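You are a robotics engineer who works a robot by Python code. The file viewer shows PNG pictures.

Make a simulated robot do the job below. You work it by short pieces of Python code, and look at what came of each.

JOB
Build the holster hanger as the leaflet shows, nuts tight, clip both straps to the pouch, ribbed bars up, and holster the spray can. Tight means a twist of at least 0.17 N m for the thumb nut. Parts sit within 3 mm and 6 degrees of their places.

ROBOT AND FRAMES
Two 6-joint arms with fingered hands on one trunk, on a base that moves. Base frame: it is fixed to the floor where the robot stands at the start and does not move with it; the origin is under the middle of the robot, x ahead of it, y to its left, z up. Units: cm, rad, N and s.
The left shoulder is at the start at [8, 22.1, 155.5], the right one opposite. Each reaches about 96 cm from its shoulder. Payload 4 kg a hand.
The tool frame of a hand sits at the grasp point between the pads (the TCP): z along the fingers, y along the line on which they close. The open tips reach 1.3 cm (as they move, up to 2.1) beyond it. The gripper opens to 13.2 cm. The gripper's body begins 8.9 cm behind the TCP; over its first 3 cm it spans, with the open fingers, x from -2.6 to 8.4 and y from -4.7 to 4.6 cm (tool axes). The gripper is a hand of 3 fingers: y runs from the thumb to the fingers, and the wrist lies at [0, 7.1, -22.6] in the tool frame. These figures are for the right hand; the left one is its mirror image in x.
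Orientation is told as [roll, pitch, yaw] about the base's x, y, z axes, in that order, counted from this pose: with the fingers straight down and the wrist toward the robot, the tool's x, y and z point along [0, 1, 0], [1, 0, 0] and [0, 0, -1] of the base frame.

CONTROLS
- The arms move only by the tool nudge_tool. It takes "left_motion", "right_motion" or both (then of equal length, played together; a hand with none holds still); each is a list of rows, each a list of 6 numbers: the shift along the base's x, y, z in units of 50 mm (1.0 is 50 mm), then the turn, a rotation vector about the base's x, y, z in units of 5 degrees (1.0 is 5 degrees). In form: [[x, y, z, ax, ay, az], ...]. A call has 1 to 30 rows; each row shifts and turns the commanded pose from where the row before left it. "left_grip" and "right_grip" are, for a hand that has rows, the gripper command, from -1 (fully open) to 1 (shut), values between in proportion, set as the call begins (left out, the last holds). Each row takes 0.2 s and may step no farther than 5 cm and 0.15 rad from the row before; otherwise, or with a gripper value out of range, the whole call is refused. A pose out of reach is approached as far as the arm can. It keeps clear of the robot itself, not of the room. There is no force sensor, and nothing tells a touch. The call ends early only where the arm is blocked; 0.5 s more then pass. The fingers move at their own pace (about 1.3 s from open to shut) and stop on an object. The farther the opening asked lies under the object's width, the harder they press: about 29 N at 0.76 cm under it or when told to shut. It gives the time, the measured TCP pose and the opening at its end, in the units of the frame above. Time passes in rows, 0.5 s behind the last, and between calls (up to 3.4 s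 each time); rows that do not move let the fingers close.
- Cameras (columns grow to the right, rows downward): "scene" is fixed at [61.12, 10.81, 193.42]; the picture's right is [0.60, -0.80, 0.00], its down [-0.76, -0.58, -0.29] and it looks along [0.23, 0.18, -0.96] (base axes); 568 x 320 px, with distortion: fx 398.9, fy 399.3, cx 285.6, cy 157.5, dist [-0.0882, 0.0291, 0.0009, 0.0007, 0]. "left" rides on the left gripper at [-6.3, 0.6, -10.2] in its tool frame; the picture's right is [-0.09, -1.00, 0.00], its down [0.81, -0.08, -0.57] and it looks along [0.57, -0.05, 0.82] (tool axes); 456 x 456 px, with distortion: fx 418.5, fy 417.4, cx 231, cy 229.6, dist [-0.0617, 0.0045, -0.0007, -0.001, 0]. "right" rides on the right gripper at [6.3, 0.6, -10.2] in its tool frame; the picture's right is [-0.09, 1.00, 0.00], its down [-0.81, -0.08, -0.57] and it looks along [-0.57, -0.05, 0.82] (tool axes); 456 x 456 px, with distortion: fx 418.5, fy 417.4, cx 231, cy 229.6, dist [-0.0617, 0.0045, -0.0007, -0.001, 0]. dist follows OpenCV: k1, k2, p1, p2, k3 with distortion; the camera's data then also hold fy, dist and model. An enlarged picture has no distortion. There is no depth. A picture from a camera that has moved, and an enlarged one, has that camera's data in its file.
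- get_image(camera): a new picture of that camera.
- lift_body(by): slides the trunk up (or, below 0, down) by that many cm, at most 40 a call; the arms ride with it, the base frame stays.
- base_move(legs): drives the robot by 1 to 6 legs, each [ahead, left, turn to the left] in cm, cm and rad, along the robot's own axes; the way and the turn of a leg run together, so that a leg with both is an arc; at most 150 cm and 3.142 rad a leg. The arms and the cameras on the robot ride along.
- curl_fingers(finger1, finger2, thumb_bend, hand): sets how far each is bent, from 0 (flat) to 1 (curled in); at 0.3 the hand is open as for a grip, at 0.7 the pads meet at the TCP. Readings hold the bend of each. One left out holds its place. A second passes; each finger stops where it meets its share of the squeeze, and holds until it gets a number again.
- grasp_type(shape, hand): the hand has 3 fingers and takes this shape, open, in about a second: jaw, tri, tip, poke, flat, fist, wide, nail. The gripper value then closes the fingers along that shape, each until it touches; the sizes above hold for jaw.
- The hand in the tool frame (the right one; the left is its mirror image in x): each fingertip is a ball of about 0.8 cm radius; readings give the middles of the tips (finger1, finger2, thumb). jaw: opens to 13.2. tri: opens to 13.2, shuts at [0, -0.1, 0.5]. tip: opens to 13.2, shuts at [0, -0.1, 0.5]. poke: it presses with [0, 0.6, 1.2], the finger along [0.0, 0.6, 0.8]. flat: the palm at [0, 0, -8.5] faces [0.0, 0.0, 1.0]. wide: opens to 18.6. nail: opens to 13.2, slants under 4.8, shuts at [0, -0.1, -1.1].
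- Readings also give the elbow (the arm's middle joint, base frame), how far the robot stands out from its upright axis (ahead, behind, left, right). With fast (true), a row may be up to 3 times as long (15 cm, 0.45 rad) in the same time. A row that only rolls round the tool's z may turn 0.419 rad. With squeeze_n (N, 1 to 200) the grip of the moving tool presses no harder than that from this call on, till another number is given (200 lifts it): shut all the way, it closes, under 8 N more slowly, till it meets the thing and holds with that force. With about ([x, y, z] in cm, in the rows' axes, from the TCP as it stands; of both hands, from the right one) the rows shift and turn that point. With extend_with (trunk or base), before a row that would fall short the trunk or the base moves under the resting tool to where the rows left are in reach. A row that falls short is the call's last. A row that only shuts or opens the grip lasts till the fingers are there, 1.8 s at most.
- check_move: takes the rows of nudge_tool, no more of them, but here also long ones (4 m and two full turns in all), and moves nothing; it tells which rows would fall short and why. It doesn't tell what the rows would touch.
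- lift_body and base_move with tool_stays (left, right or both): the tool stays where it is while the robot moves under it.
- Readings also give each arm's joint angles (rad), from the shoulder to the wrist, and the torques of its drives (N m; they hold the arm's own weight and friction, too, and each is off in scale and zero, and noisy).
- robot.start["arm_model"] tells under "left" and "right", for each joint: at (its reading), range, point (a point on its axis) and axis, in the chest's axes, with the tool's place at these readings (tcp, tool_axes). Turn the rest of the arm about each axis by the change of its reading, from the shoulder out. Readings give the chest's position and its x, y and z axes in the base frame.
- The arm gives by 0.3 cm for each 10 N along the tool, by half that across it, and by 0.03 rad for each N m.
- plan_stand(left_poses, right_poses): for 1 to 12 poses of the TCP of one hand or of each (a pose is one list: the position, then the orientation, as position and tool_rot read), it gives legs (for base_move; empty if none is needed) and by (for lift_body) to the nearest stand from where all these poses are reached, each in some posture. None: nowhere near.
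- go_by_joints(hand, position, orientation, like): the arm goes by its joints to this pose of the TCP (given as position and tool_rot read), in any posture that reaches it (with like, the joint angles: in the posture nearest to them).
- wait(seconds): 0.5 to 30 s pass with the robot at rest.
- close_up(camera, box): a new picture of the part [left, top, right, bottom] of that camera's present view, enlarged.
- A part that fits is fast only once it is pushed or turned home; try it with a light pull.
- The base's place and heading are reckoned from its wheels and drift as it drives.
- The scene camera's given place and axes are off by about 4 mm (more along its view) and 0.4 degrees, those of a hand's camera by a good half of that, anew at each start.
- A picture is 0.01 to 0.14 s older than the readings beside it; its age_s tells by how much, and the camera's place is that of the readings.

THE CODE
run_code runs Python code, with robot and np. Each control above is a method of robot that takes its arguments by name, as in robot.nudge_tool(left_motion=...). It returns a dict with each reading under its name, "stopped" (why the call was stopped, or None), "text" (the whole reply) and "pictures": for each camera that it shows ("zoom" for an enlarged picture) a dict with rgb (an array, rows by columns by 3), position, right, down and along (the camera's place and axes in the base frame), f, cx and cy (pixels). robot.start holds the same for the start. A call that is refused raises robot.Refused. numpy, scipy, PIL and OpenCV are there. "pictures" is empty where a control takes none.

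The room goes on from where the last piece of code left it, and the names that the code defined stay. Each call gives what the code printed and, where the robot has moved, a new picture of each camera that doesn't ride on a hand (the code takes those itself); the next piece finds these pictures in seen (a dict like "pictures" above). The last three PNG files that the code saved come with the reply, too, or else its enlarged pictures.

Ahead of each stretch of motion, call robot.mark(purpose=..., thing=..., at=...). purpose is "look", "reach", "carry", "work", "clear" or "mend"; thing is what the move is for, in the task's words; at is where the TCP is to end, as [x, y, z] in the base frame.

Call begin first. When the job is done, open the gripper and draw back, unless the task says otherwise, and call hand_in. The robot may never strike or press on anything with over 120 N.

Request:
begin()

```text
The code runs in /workdir/runs/start0.
time_s: 0.0
left_position: [72.91, 22.26, 109.1]
left_tool_rot: [0.0, -0.499, 0.0]
left_opening: 13.2
left_shape: jaw
left_bend: [0.3, 0.3, 0.3]
left_fingertips: [[-1.27, 7.45, 0.54], [1.21, 7.38, 0.5], [0.01, -7.43, 0.4]]
left_joint angles: [0.0, 0.648, 0.0, 1.173, 0.0, -2.018, 0.0]
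left_joint torques: [-0.5, 22.44, -2.72, 8.43, 0.35, 0.06, 0.0]
left_elbow: [33.61, 21.94, 127.79]
right_position: [66.74, -4.69, 108.98]
right_tool_rot: [-0.003, 0.006, 0.001]
right_opening: 13.19
right_shape: jaw
right_bend: [0.3, 0.3, 0.3]
right_fingertips: [[1.17, 7.36, 0.51], [-1.21, 7.42, 0.51], [-0.03, -7.46, 0.37]]
right_joint angles: [-0.26, 1.23, 0.0, 0.01, 0.176, -1.918, 0.262]
right_joint torques: [-1.51, 26.13, -0.06, 7.05, 0.3, -0.33, 0.51]
right_elbow: [43.28, -12.8, 146.56]
trunk travel left (down, up): [-80.7, 3.3]
robot x, y, heading: [0.15, -0.05, -0.008]
stands out: [80.7, 29.0, 29.3, 30.8]
chest position: [0.74, 0.06, 155.41]
chest axes: [[1.0, 0.0, -0.004], [0.0, 1.0, -0.0005], [0.004, 0.0005, 1.0]]
at 0 s; pictures: scene
```

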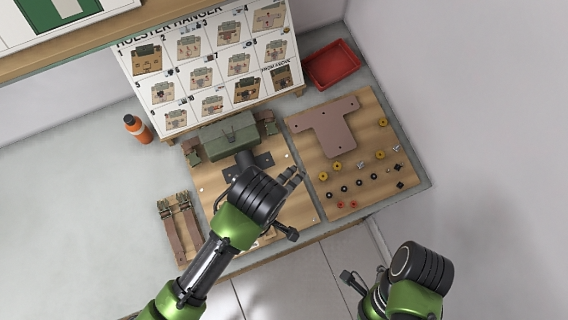

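```python
import numpy as np
from PIL import Image
print(robot.start.keys())
print(robot.start['arm_model'])
r=robot.close_up(camera='scene',box=[105,0,310,145])
p=r['pictures']['zoom']; print({k:(v if k!='rgb' else v.shape) for k,v in p.items()})
print(r['text'])
```

```text
dict_keys(['stopped', 'text', 'time_s', 'left_position', 'left_tool_rot', 'left_opening', 'left_shape', 'left_bend', 'left_fingertips', 'left_joint angles', 'left_joint torques', 'left_elbow', 'right_position', 'right_tool_rot', 'right_opening', 'right_shape', 'right_bend', 'right_fingertips', 'right_joint angles', 'right_joint torques', 'right_elbow', 'trunk travel left (down, up)', 'robot x, y, heading', 'stands out', 'chest position', 'chest axes', 'pictures', 'arm_model'])
{'left': {'at': [0.0, 0.64787, 0.0, 1.17373, 0.0, -2.01673, 0.00017], 'range': [[-1.8675, 1.8675], [-1.15192, 2.16421], [0.0, 0.0], [0.03491, 2.56563], [-2.86234, 2.86234], [-2.00713, 2.00713], [-3.00197, 3.00197]], 'point': [[7.34, 21.99, 10.42], [7.38, 22.0, 0.06], [14.21, 22.0, -8.89], [33.15, 22.01, -27.45], [44.69, 22.01, -28.37], [67.2, 22.01, -22.51], [65.87, 22.01, -29.38]], 'axis': [[-0.004, -0.0005, 1.0], [0.0, -1.0, -0.0005], [0.0, 0.0, 0.0], [0.0, -1.0, -0.0005], [-0.9677, 0.0001, -0.2519], [0.0, -1.0, -0.0005], [0.1901, -0.0005, 0.9818]], 'slides': [False, False, False, False, False, False, False], 'tcp': [71.97, 22.02, -45.67], 'tool_axes': [[-0.0001, 1.0, 0.0006], [0.8743, -0.0001, 0.4854], [0.4854, 0.0006, -0.8743]]}, 'right': {'at': [-0.25988, 1.22976, 0.0, 0.01134, 0.17575, -1.91864, 0.26162], 'range': [[-1.8675, 1.8675], [-1.15192, 2.16421], [0.0, 0.0], [0.03491, 2.56563], [-2.86234, 2.86234], [-2.00713, 2.00713], [-3.00197, 3.00197]], 'point': [[7.34, -22.17, 10.39], [7.38, -22.17, 0.03], [17.64, -19.44, -3.69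], [42.8, -12.76, -8.79], [51.64, -10.41, -15.88], [72.94, -4.75, -23.32], [68.46, -4.75, -28.7]], 'axis': [[0.004, 0.0005, -1.0], [0.2569, -0.9664, 0.0005], [0.0, 0.0, 0.0], [0.2569, -0.9664, 0.0005], [0.9157, 0.2433, -0.32], [0.1989, -0.966, -0.1652], [-0.6405, -0.0005, -0.768]], 'slides': [False, False, False, False, False, False, False], 'tcp': [65.94, -4.76, -45.91], 'tool_axes': [[-0.0003, 1.0, -0.0004], [1.0, 0.0003, 0.003], [0.003, -0.0004, -1.0]]}}
{'position': array([ 61.12,  10.81, 193.42]), 'right': array([ 0.6022, -0.7984,  0.    ]), 'down': array([-0.7633, -0.5758, -0.293 ]), 'along': array([ 0.2339,  0.1764, -0.9561]), 'f': 848.6, 'cx': 456.1, 'cy': 345.6, 'age_s': 0.048, 'rgb': (319, 568, 3)}
2.13 times; it has an f, cx and cy of its own
at 0 s; pictures: 002_zoom.png
```

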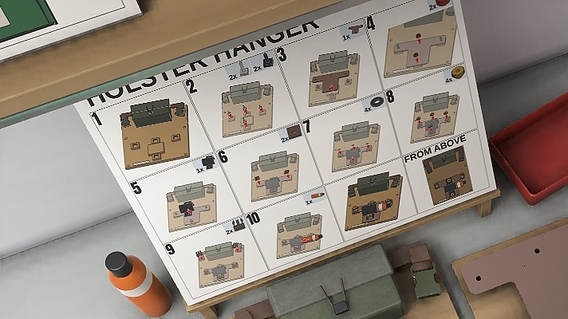

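```python
import cv2
def zoom(cam,box):
    return robot.close_up(camera=cam,box=[float(b) for b in box])['pictures']['zoom']
def mosaic(cam,box,scale=6):
    # stitch 6x close ups in undistorted pinhole image
    W,H=(568,320) if cam=='scene' else (456,456)
    bw,bh=W/scale,H/scale
    tiles=[]
    nx=int(np.ceil((box[2]-box[0]-bw)/(bw*0.85)))+1; ny=int(np.ceil((box[3]-box[1]-bh)/(bh*0.85)))+1
    for y in np.linspace(box[1],max(box[1],box[3]-bh),max(ny,1)):
        for x in np.linspace(box[0],max(box[0],box[2]-bw),max(nx,1)):
            tiles.append(zoom(cam,[x,y,x+bw,y+bh]))
    f=np.median([t['f'] for t in tiles])
    ext=np.array([[(0-t['cx'])/t['f'],(0-t['cy'])/t['f'],(t['rgb'].shape[1]-1-t['cx'])/t['f'],(t['rgb'].shape[0]-1-t['cy'])/t['f']] for t in tiles])
    x0,y0,x1,y1=ext[:,0].min(),ext[:,1].min(),ext[:,2].max(),ext[:,3].max()
    w,h=int((x1-x0)*f),int((y1-y0)*f)
    cx,cy=-x0*f,-y0*f
    acc=np.zeros((h,w,3)); wt=np.zeros((h,w))
    for t in tiles:
        s=f/t['f']
        M=np.array([[s,0,cx-s*t['cx']],[0,s,cy-s*t['cy']]])
        hh,ww=t['rgb'].shape[:2]
        wy=np.minimum(np.arange(hh),np.arange(hh)[::-1])[:,None]; wx=np.minimum(np.arange(ww),np.arange(ww)[::-1])[None,:]
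        wg=(np.minimum(wy,wx)).astype(np.float32)
        a=cv2.warpAffine(t['rgb'].astype(np.float32),M,(w,h),flags=cv2.INTER_CUBIC,borderMode=cv2.BORDER_REPLICATE)
        g=cv2.warpAffine(wg,M,(w,h))
        acc+=a*g[...,None]; wt+=g
    img=np.clip(acc/np.maximum(wt,1e-6)[...,None],0,255).astype(np.uint8)
    t=tiles[0]
    return dict(rgb=img,f=f,cx=cx,cy=cy,position=t['position'],right=t['right'],down=t['down'],along=t['along'])
m=mosaic('scene',[105,0,310,145])
print(m['rgb'].shape,m['f'],m['cx'],m['cy'])
Image.fromarray(m['rgb']).save('leaf.png')
```

```text
(866, 1232, 3) 2305.95 1084.4029197572486 939.2768240053945
at 0 s; pictures: leaf.png
```

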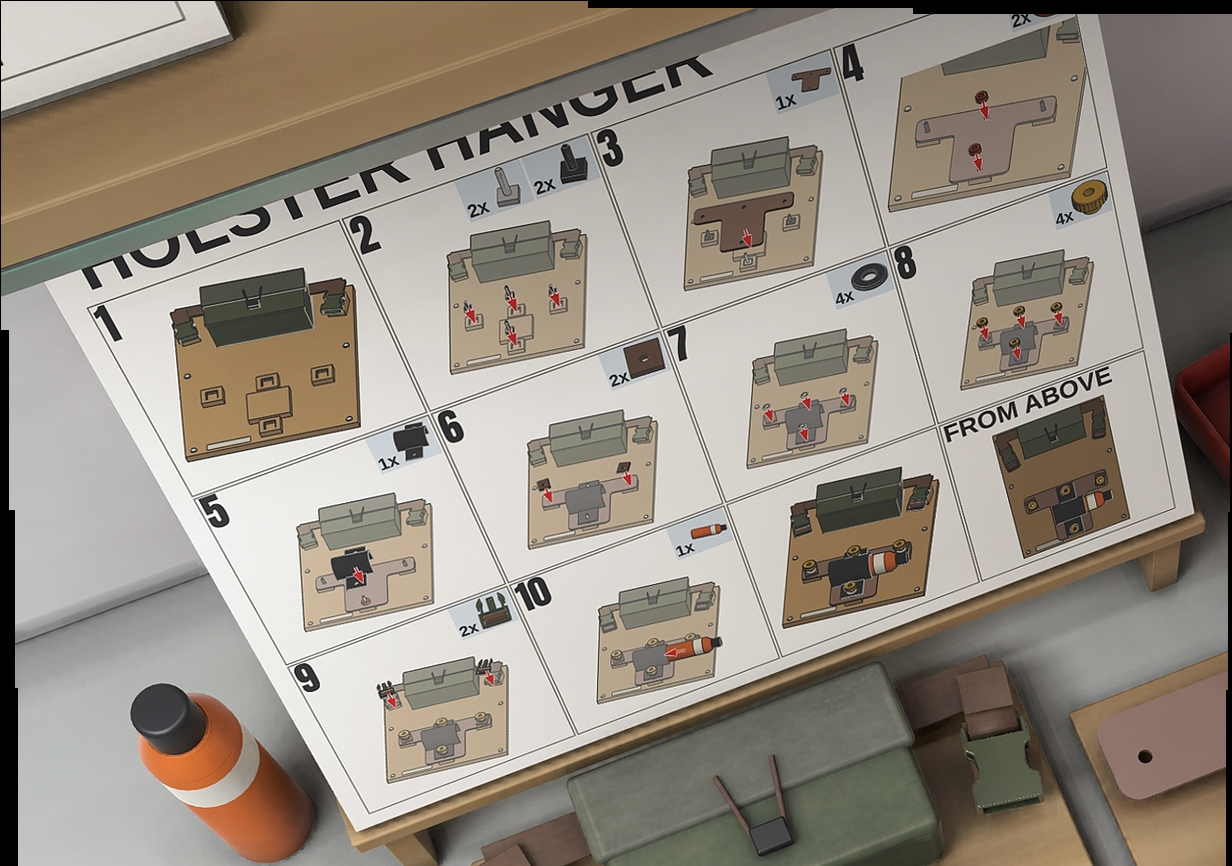

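```python
m1=mosaic('scene',[275,80,430,230]); Image.fromarray(m1['rgb']).save('tray.png')
m2=mosaic('scene',[145,100,330,275]); Image.fromarray(m2['rgb']).save('jig.png')
src=np.float32([[87,307],[1078,-35],[1175,503],[369,813]])
dst=np.float32([[0,0],[2000,0],[2000,1500],[0,1500]])+30
Hh=cv2.getPerspectiveTransform(src,dst)
lf=cv2.warpPerspective(m['rgb'],Hh,(2060,1560),flags=cv2.INTER_CUBIC)
Image.fromarray(lf).save('leaf_r.png')
```

```text
at 0 s; pictures: tray.png, jig.png
```

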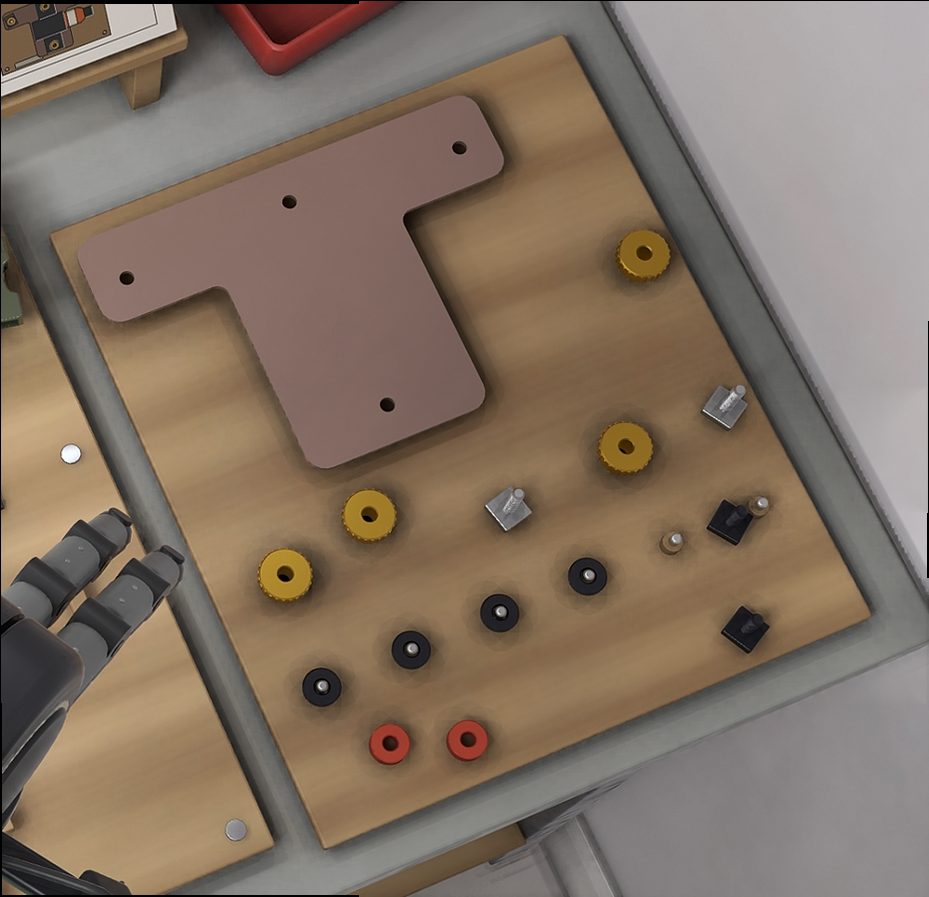

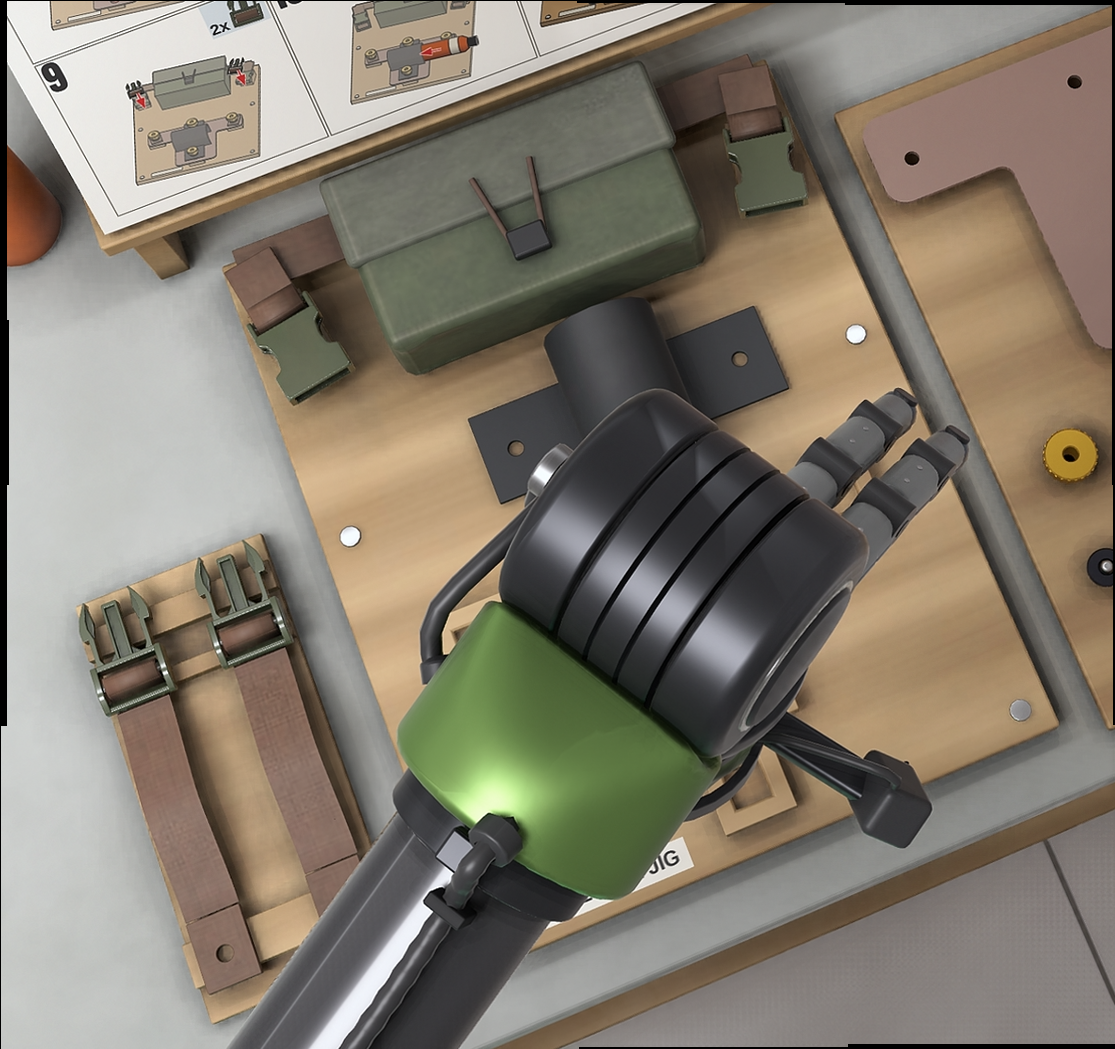

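View /workdir/runs/start0/leaf_r.png

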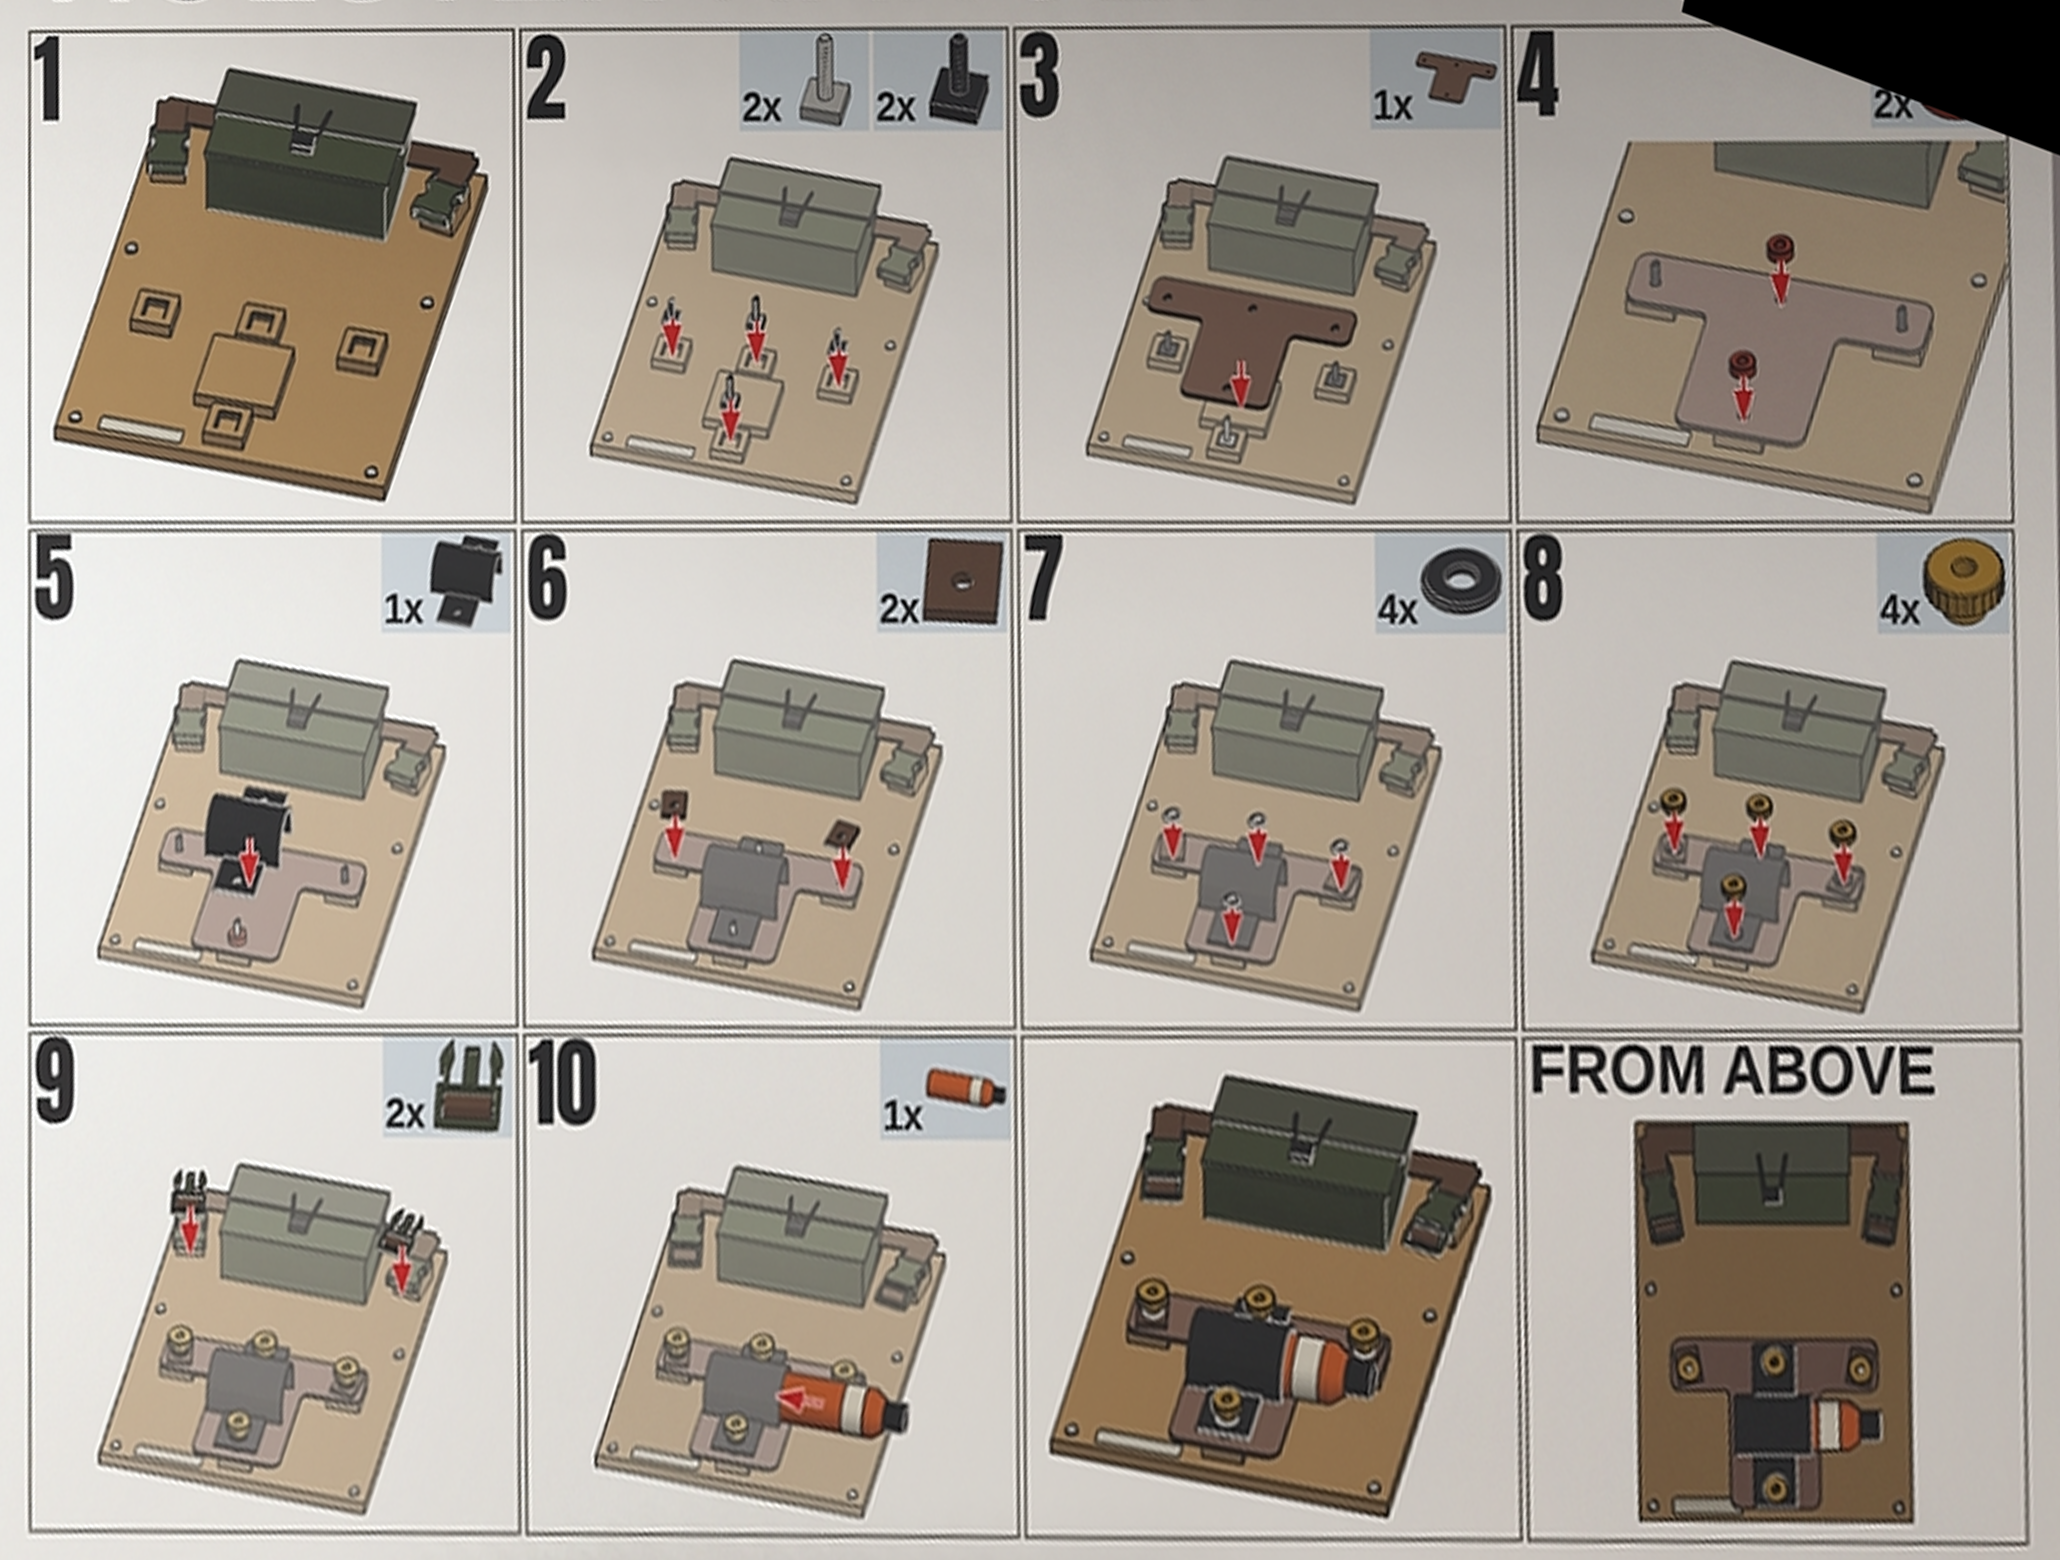

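```python
L=robot.get_image(camera='left')['pictures']['left']; R=robot.get_image(camera='right')['pictures']['right']
print({k:v for k,v in L.items() if k!='rgb'});print({k:v for k,v in R.items() if k!='rgb'})
Image.fromarray(cv2.resize(L['rgb'],None,fx=2,fy=2,interpolation=cv2.INTER_CUBIC)).save('L.png');Image.fromarray(cv2.resize(R['rgb'],None,fx=2,fy=2,interpolation=cv2.INTER_CUBIC)).save('R.png')
```

```text
{'position': array([ 68.6 ,  15.69, 118.44]), 'right': array([-0.8741, -0.0945, -0.4764]), 'down': array([-0.3427,  0.815 ,  0.4671]), 'along': array([ 0.3441,  0.5716, -0.7449]), 'f': 418.5, 'cx': 231.0, 'cy': 229.6, 'fy': 417.4, 'dist': array([-0.0617,  0.0045, -0.0007, -0.001 ,  0.    ]), 'model': 'radial', 'age_s': 0.032}
{'position': array([ 67.53,   1.72, 119.14]), 'right': array([ 0.9957, -0.0924, -0.0041]), 'down': array([-0.073 , -0.8138,  0.5765]), 'along': array([-0.0566, -0.5738, -0.817 ]), 'f': 418.5, 'cx': 231.0, 'cy': 229.6, 'fy': 417.4, 'dist': array([-0.0617,  0.0045, -0.0007, -0.001 ,  0.    ]), 'model': 'radial', 'age_s': 0.034}
at 0 s; pictures: L.png, R.png
```

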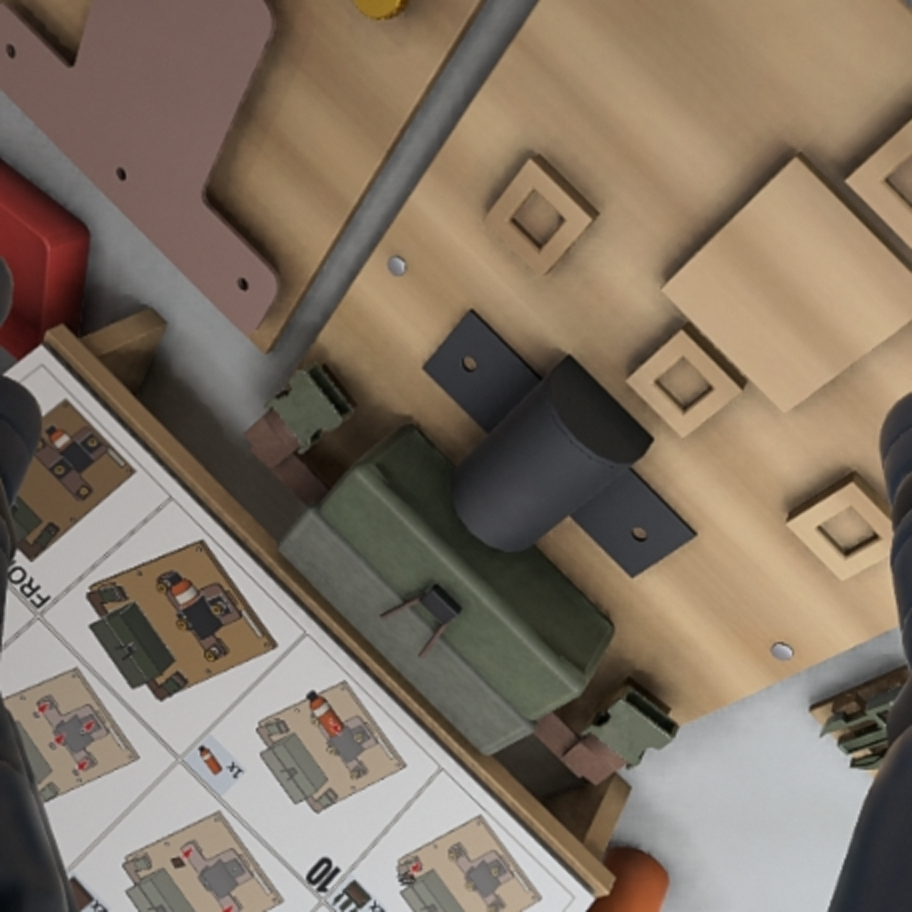

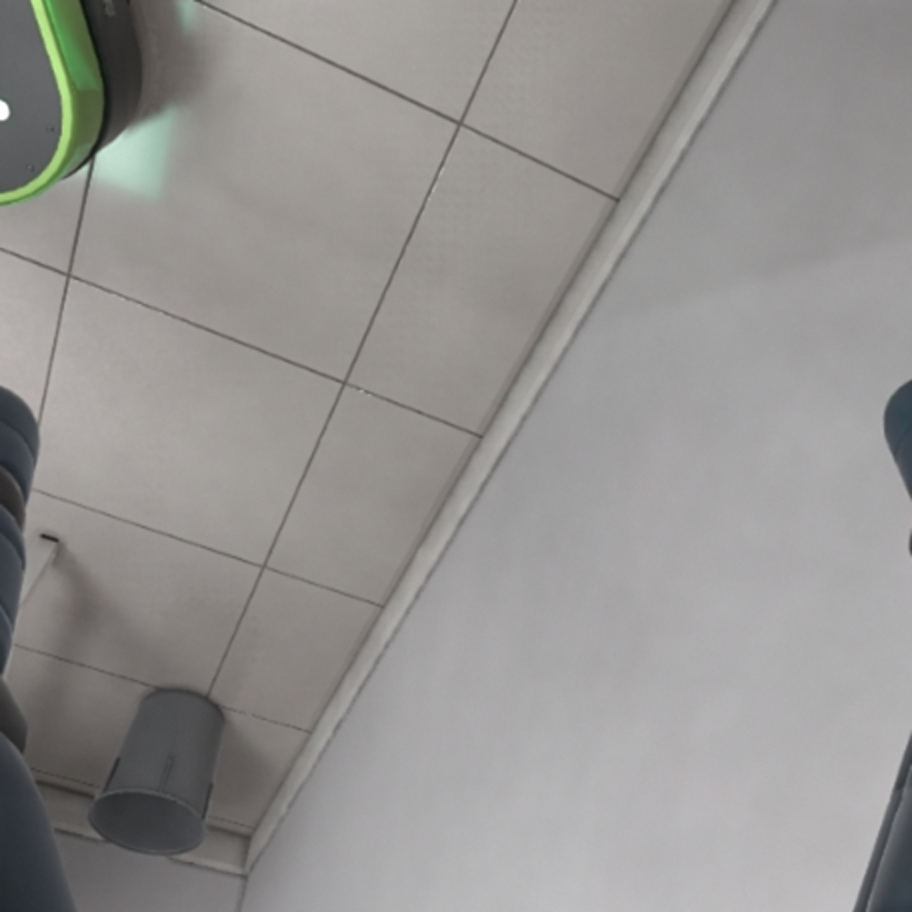

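```python
def crop_save(m,box,name,s=3):
    im=m['rgb'][box[1]:box[3],box[0]:box[2]]
    Image.fromarray(cv2.resize(im,None,fx=s,fy=s,interpolation=cv2.INTER_CUBIC)).save(name)
z=zoom('scene',[160,25,160+60,25+34])
print(z['f'])
Image.fromarray(cv2.resize(z['rgb'],None,fx=2,fy=2,interpolation=cv2.INTER_CUBIC)).save('a.png')
mL=mosaic('left',[0,0,456,456],scale=4)
Image.fromarray(mL['rgb']).save('mL.png')
```

```text
3563.5
at 0 s; pictures: a.png, mL.png
```

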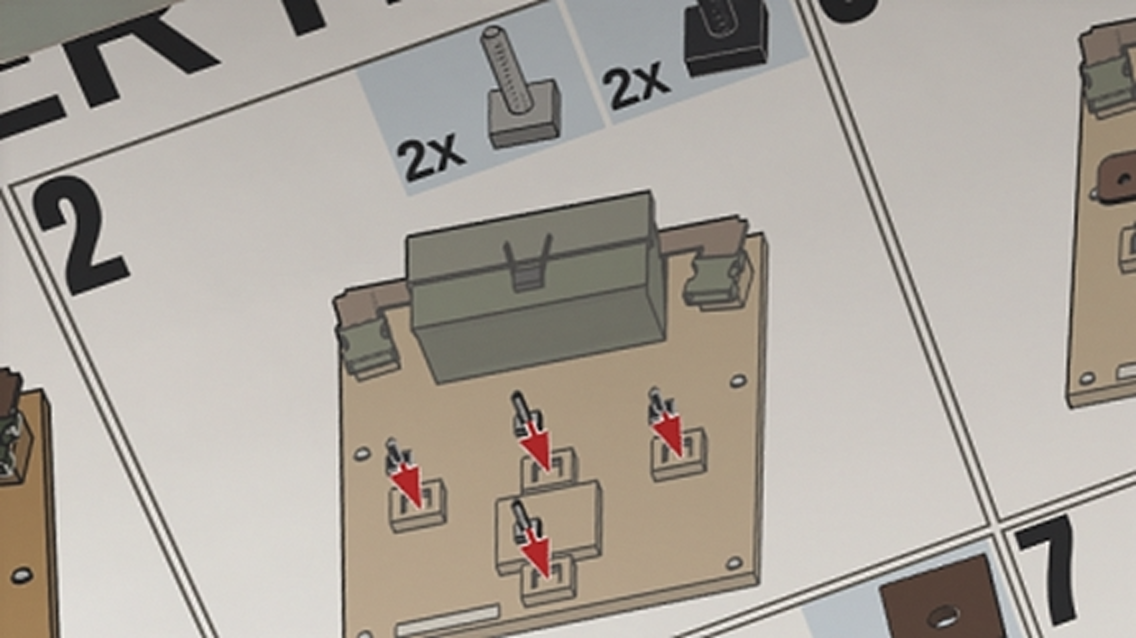

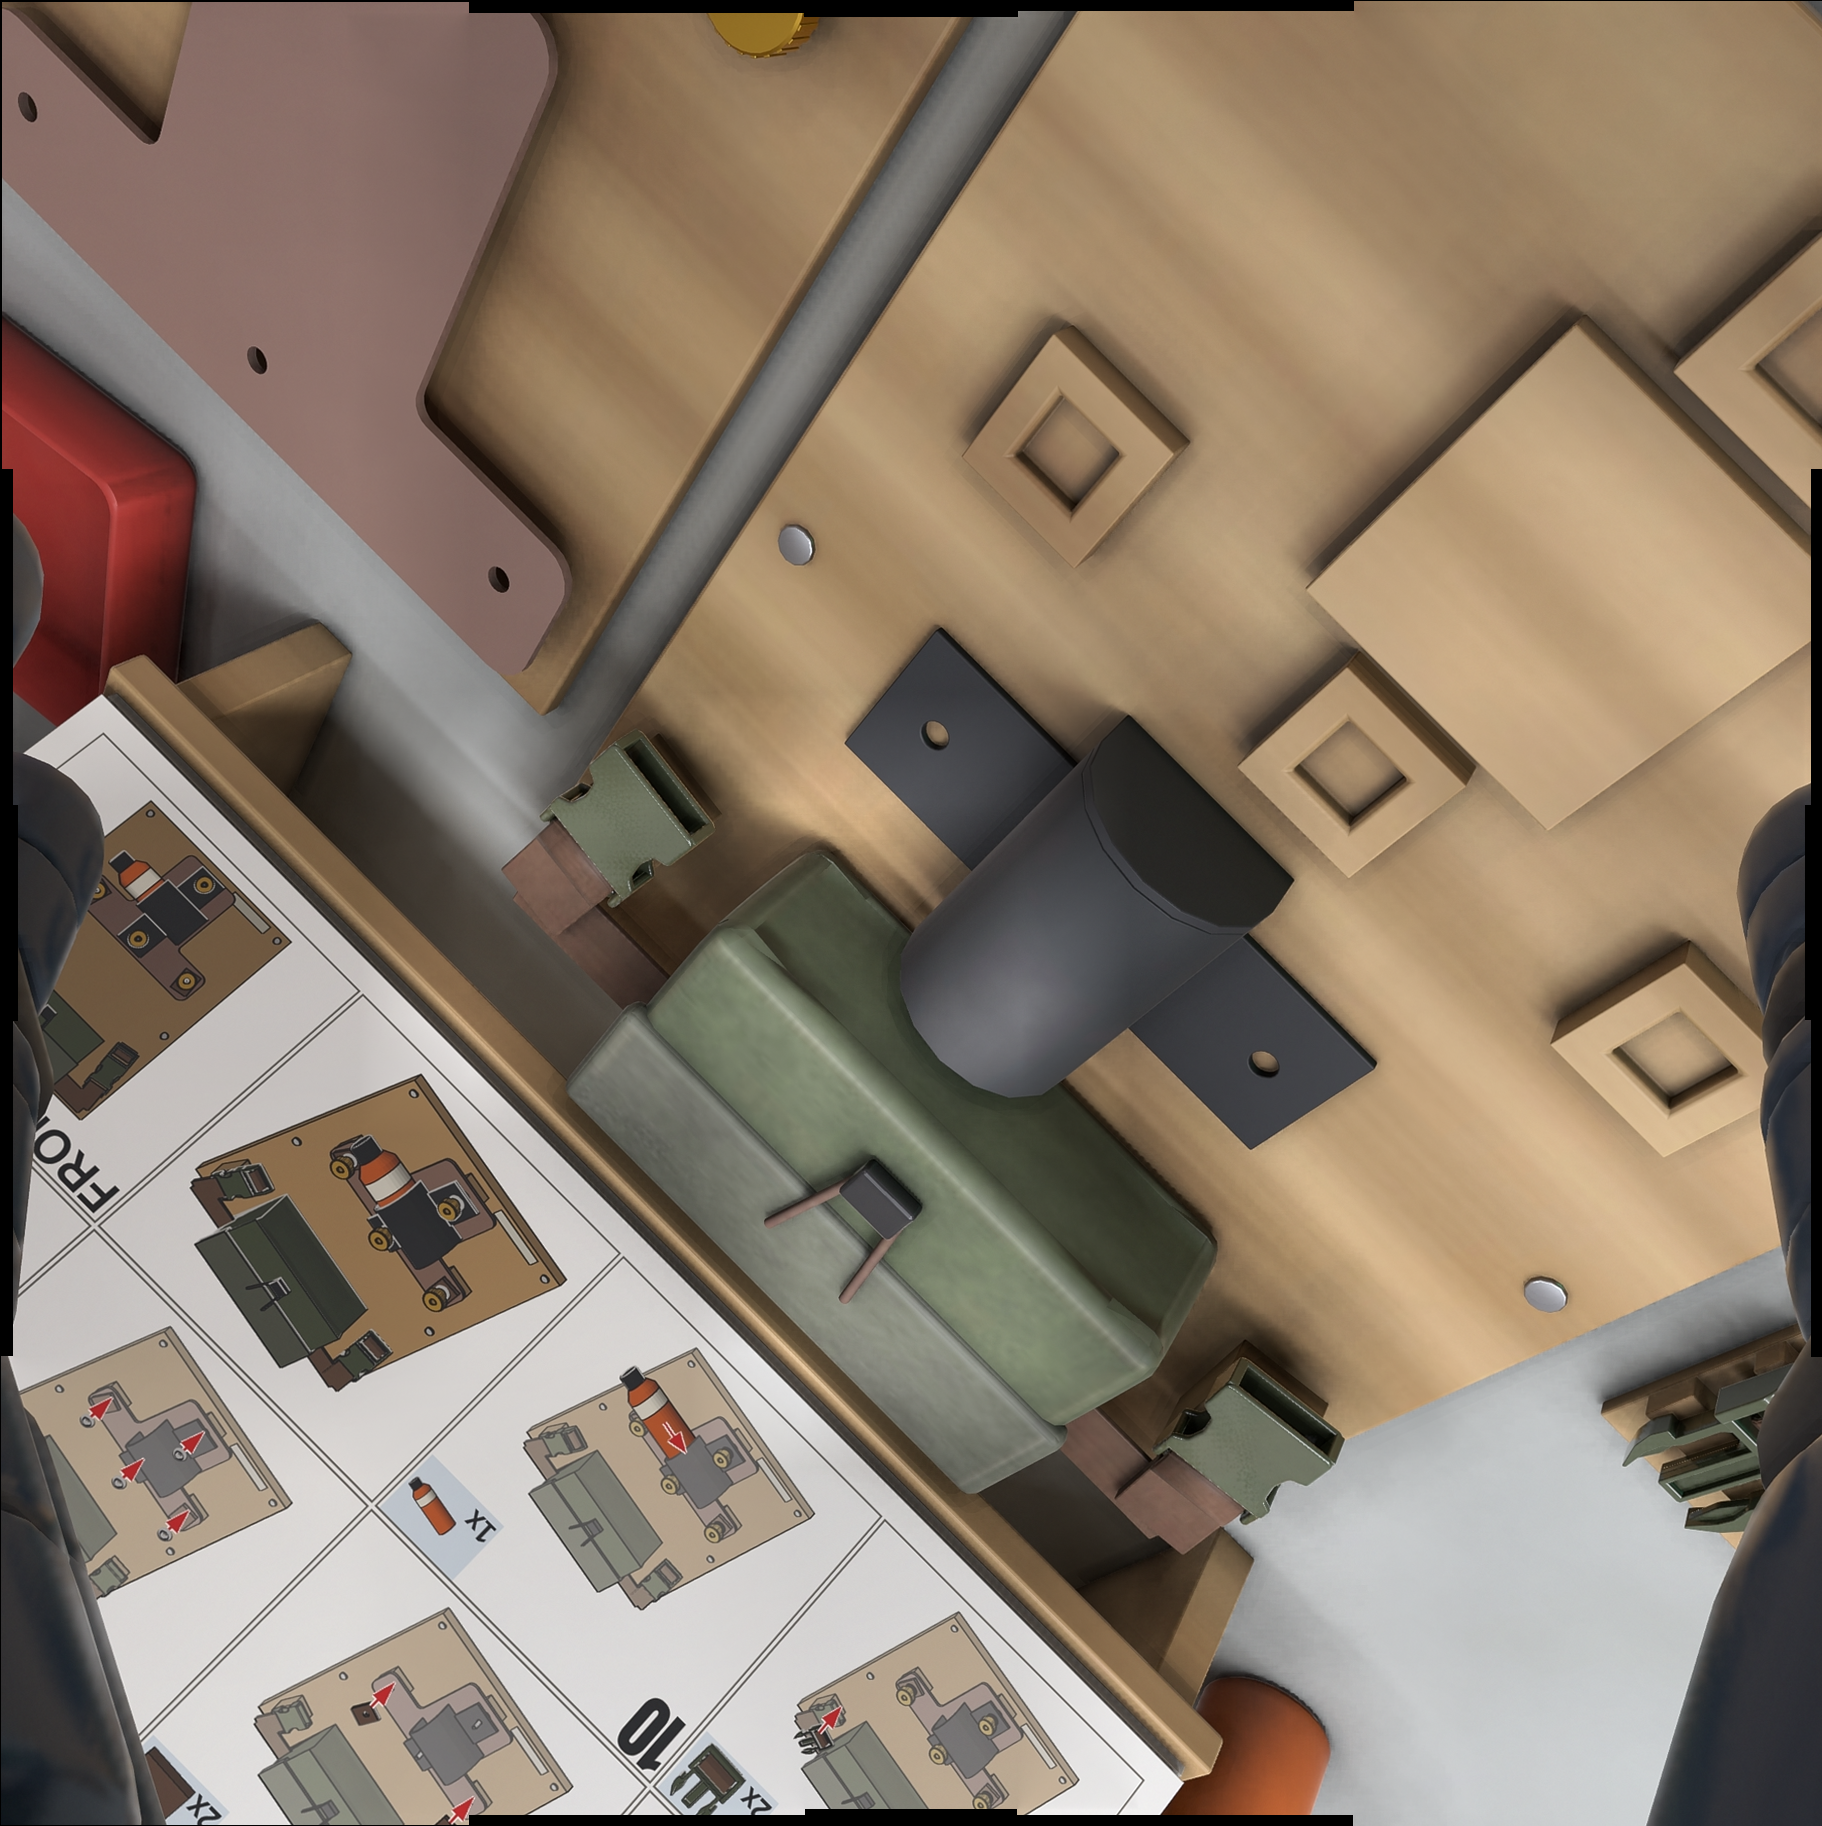

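```python
z=zoom('scene',[177,43,177+26,43+15]); print(z['f'])
Image.fromarray(cv2.resize(z['rgb'],None,fx=2.5,fy=2.5,interpolation=cv2.INTER_CUBIC)).save('a.png')
z=zoom('scene',[218,30,218+32,30+18])
Image.fromarray(cv2.resize(z['rgb'],None,fx=2.5,fy=2.5,interpolation=cv2.INTER_CUBIC)).save('b.png')
z=zoom('scene',[248,9,248+46,9+26])
Image.fromarray(cv2.resize(z['rgb'],None,fx=2.5,fy=2.5,interpolation=cv2.INTER_CUBIC)).save('c.png')
```

```text
5943.9
at 0 s; pictures: a.png, b.png, c.png
```

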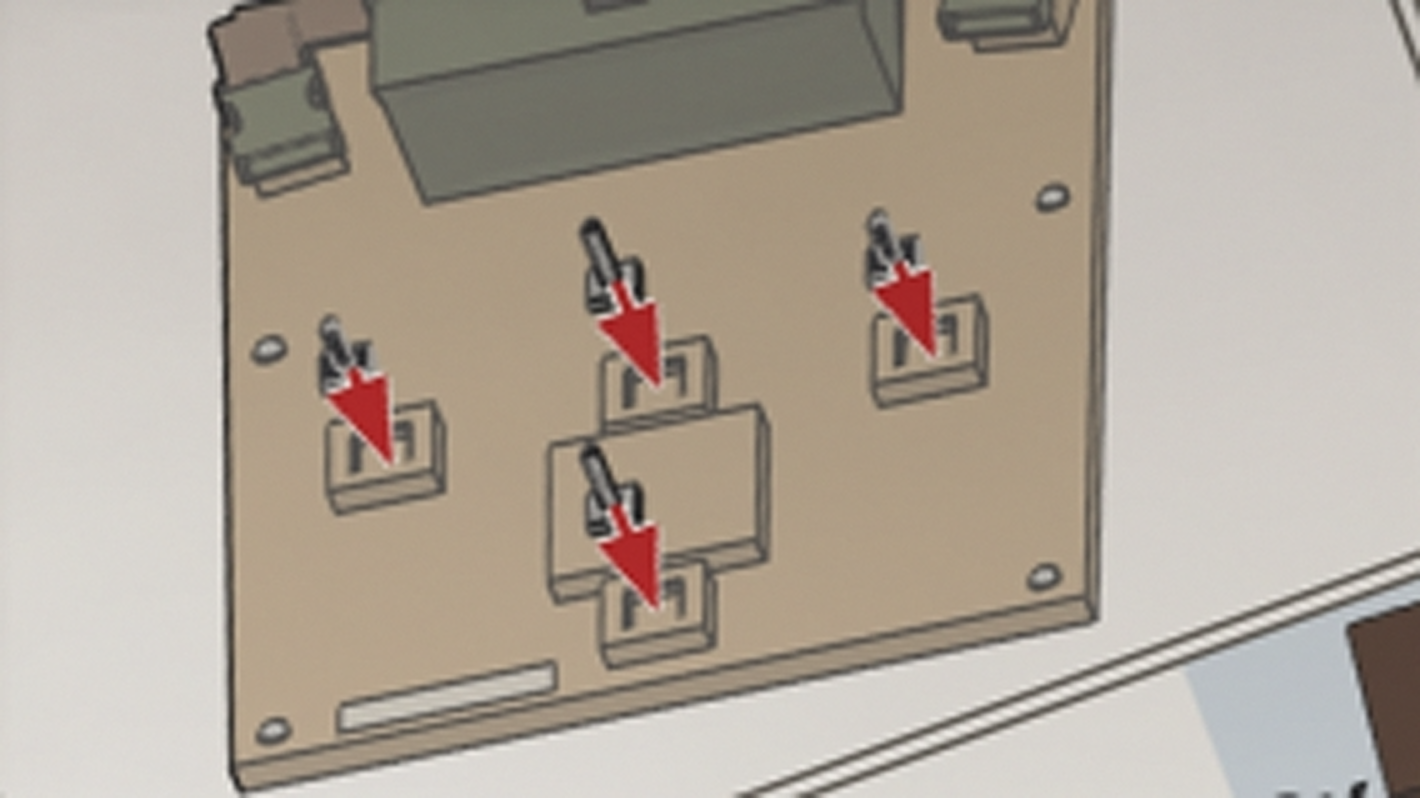

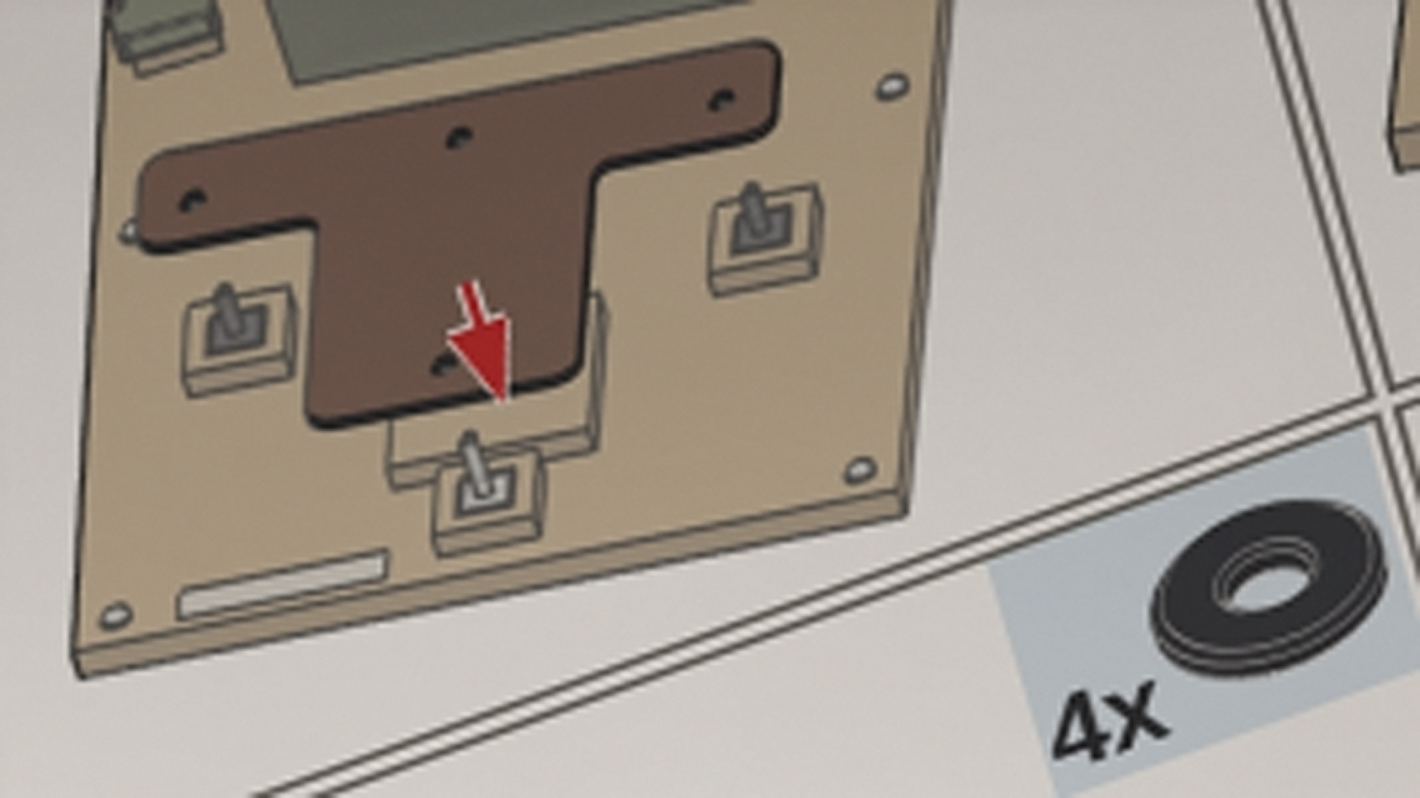

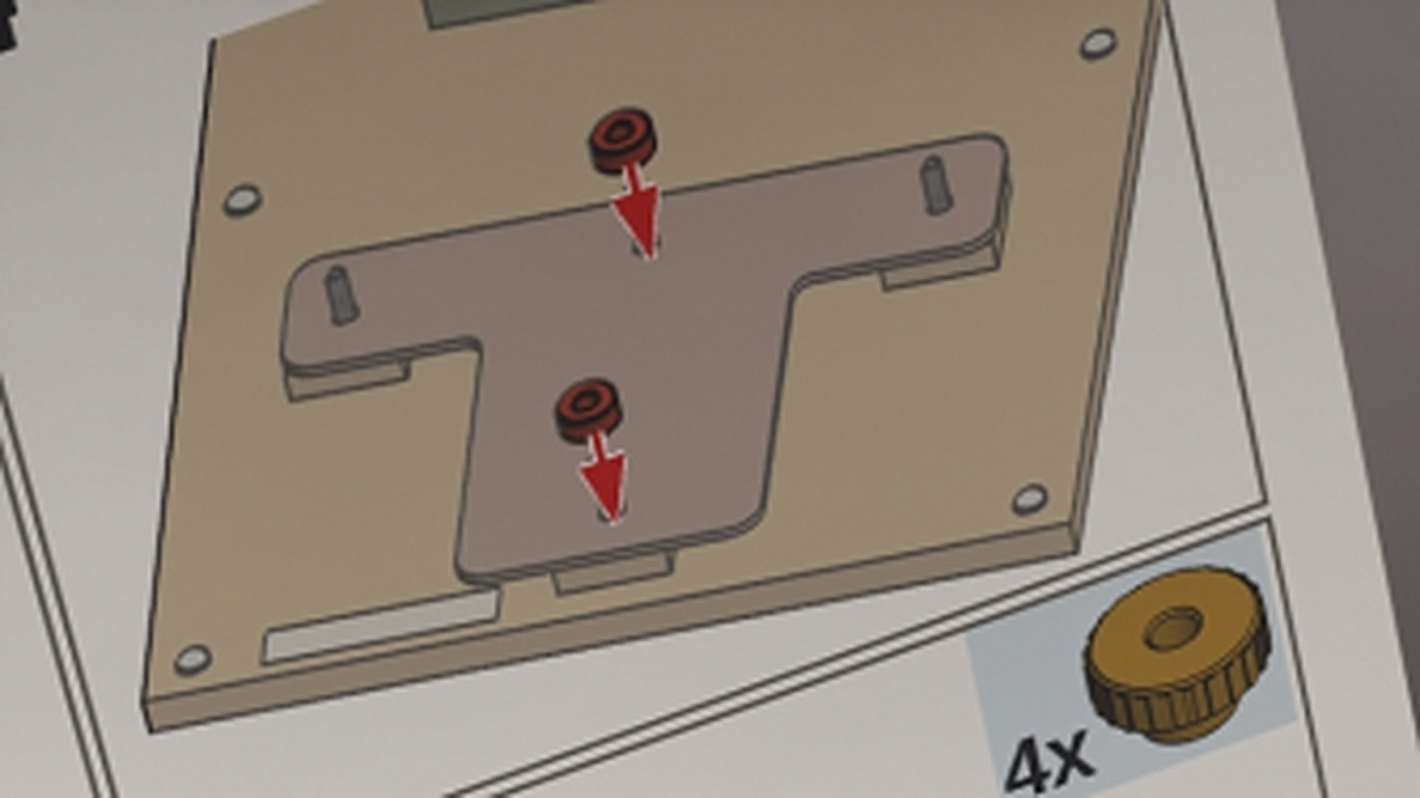

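```python
def ray(p,u,v):
    x=(u-p['cx'])/p['f']; y=(v-p['cy'])/p.get('fy',p['f'])
    if 'dist' in p:
        K=np.array([[p['f'],0,p['cx']],[0,p['fy'],p['cy']],[0,0,1]])
        x,y=cv2.undistortPoints(np.array([[[u,v]]],float),K,np.array(p['dist']))[0,0]
    d=x*np.array(p['right'])+y*np.array(p['down'])+np.array(p['along'])
    return np.array(p['position'],float),d/np.linalg.norm(d)
def onz(p,u,v,z):
    o,d=ray(p,u,v); return o+d*(z-o[2])/d[2]
def tri(*obs):
    A=np.zeros((3,3));b=np.zeros(3); rs=[ray(*o) for o in obs]
    for o,d in rs:
        M=np.eye(3)-np.outer(d,d);A+=M;b+=M@o
    X=np.linalg.solve(A,b)
    return X,[round(float(np.linalg.norm(np.cross(X-o,d))),3) for o,d in rs]
def proj(p,X):
    X=np.asarray(X,float)-p['position']
    z=X@p['along']; x=X@p['right']/z; y=X@p['down']/z
    if 'dist' in p:
        k1,k2,p1,p2,k3=p['dist']; r2=x*x+y*y; g=1+k1*r2+k2*r2*r2+k3*r2**3
        x,y=x*g+2*p1*x*y+p2*(r2+2*x*x), y*g+p1*(r2+2*y*y)+2*p2*x*y
    return np.stack([x*p['f']+p['cx'],y*p.get('fy',p['f'])+p['cy']],-1)
np.set_printoptions(precision=3,suppress=True,linewidth=160)
for n,a,b in [('rivetR',(m2,856,334),(mL,796,545)),('rivetL',(m2,350,536),(mL,1545,1294)),('holR',(m2,739.5,358.5),(mL,935,735)),('holL',(m2,516,448),(mL,1264,1063)),('T L',(m2,911.5,158),(mL,499,579)),('T C',(m2,1074,81.5),(mL,257,360)),('T R',(m1,459,148),(mL,27,107)),('tray corner',(m1,51,236),(mL,543,715))]:
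    print(n,*tri(a,b))
```

```text
rivetR [87.701 30.627 86.935] [0.14, 0.14]
rivetL [65.863 43.092 87.471] [0.072, 0.072]
holR [83.33  34.174 87.292] [0.134, 0.134]
holL [73.61  39.652 87.592] [0.113, 0.113]
T L [96.147 33.629 87.915] [0.117, 0.117]
T C [104.13   29.705  87.876] [0.09, 0.09]
T R [111.423  24.702  87.921] [0.07, 0.07]
tray corner [96.106 38.217 86.517] [0.161, 0.161]
at 0 s; pictures: none, as the robot has not moved
```

```python
S0=robot.start['pictures']['scene']
ms=mosaic('scene',[0,0,568,320],scale=3)
def ortho(p,z,xr,yr,s=20,ax=None,org=(0,0),grid=5,name=None,lab=True):
    # picture: right = a axis, up = b axis
    if ax is None: ax=0.
    ea=np.array([np.cos(ax),np.sin(ax)]); eb=np.array([-np.sin(ax),np.cos(ax)])
    a=xr[0]+(np.arange(int((xr[1]-xr[0])*s))+.5)/s; b=yr[1]-(np.arange(int((yr[1]-yr[0])*s))+.5)/s
    A,B=np.meshgrid(a,b)
    P=np.stack([org[0]+A*ea[0]+B*eb[0],org[1]+A*ea[1]+B*eb[1],np.full_like(A,z)],-1)
    uv=proj(p,P).astype(np.float32)
    im=cv2.remap(p['rgb'],uv[...,0],uv[...,1],cv2.INTER_CUBIC)
    im=np.ascontiguousarray(im)
    if grid:
        ov=im.copy()
        for g in np.arange(np.ceil(xr[0]/grid)*grid,xr[1],grid):
            u=int(round((g-xr[0])*s-.5)); cv2.line(ov,(u,0),(u,im.shape[0]),(0,255,255),1)
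        for g in np.arange(np.ceil(yr[0]/grid)*grid,yr[1],grid):
            v=int(round((yr[1]-g)*s-.5)); cv2.line(ov,(0,v),(im.shape[1],v),(0,255,255),1)
        im=cv2.addWeighted(im,0.7,ov,0.3,0)
        for g in np.arange(np.ceil(xr[0]/grid)*grid,xr[1],grid):
            u=int(round((g-xr[0])*s-.5)); cv2.putText(im,'%g'%round(g,2),(u+2,12),0,0.4,(0,0,255),1)
        for g in np.arange(np.ceil(yr[0]/grid)*grid,yr[1],grid):
            v=int(round((yr[1]-g)*s-.5)); cv2.putText(im,'%g'%round(g,2),(2,v-2),0,0.4,(0,0,255),1)
    if name: Image.fromarray(im).save(name)
    return im
Image.fromarray(ms['rgb']).save('ms.png')
TH=np.radians(-29.7)
ortho(ms,87,(-30,130),(10,120),s=10,ax=TH,grid=10,name='o.png');
```

```text
at 0 s; pictures: ms.png, o.png
```

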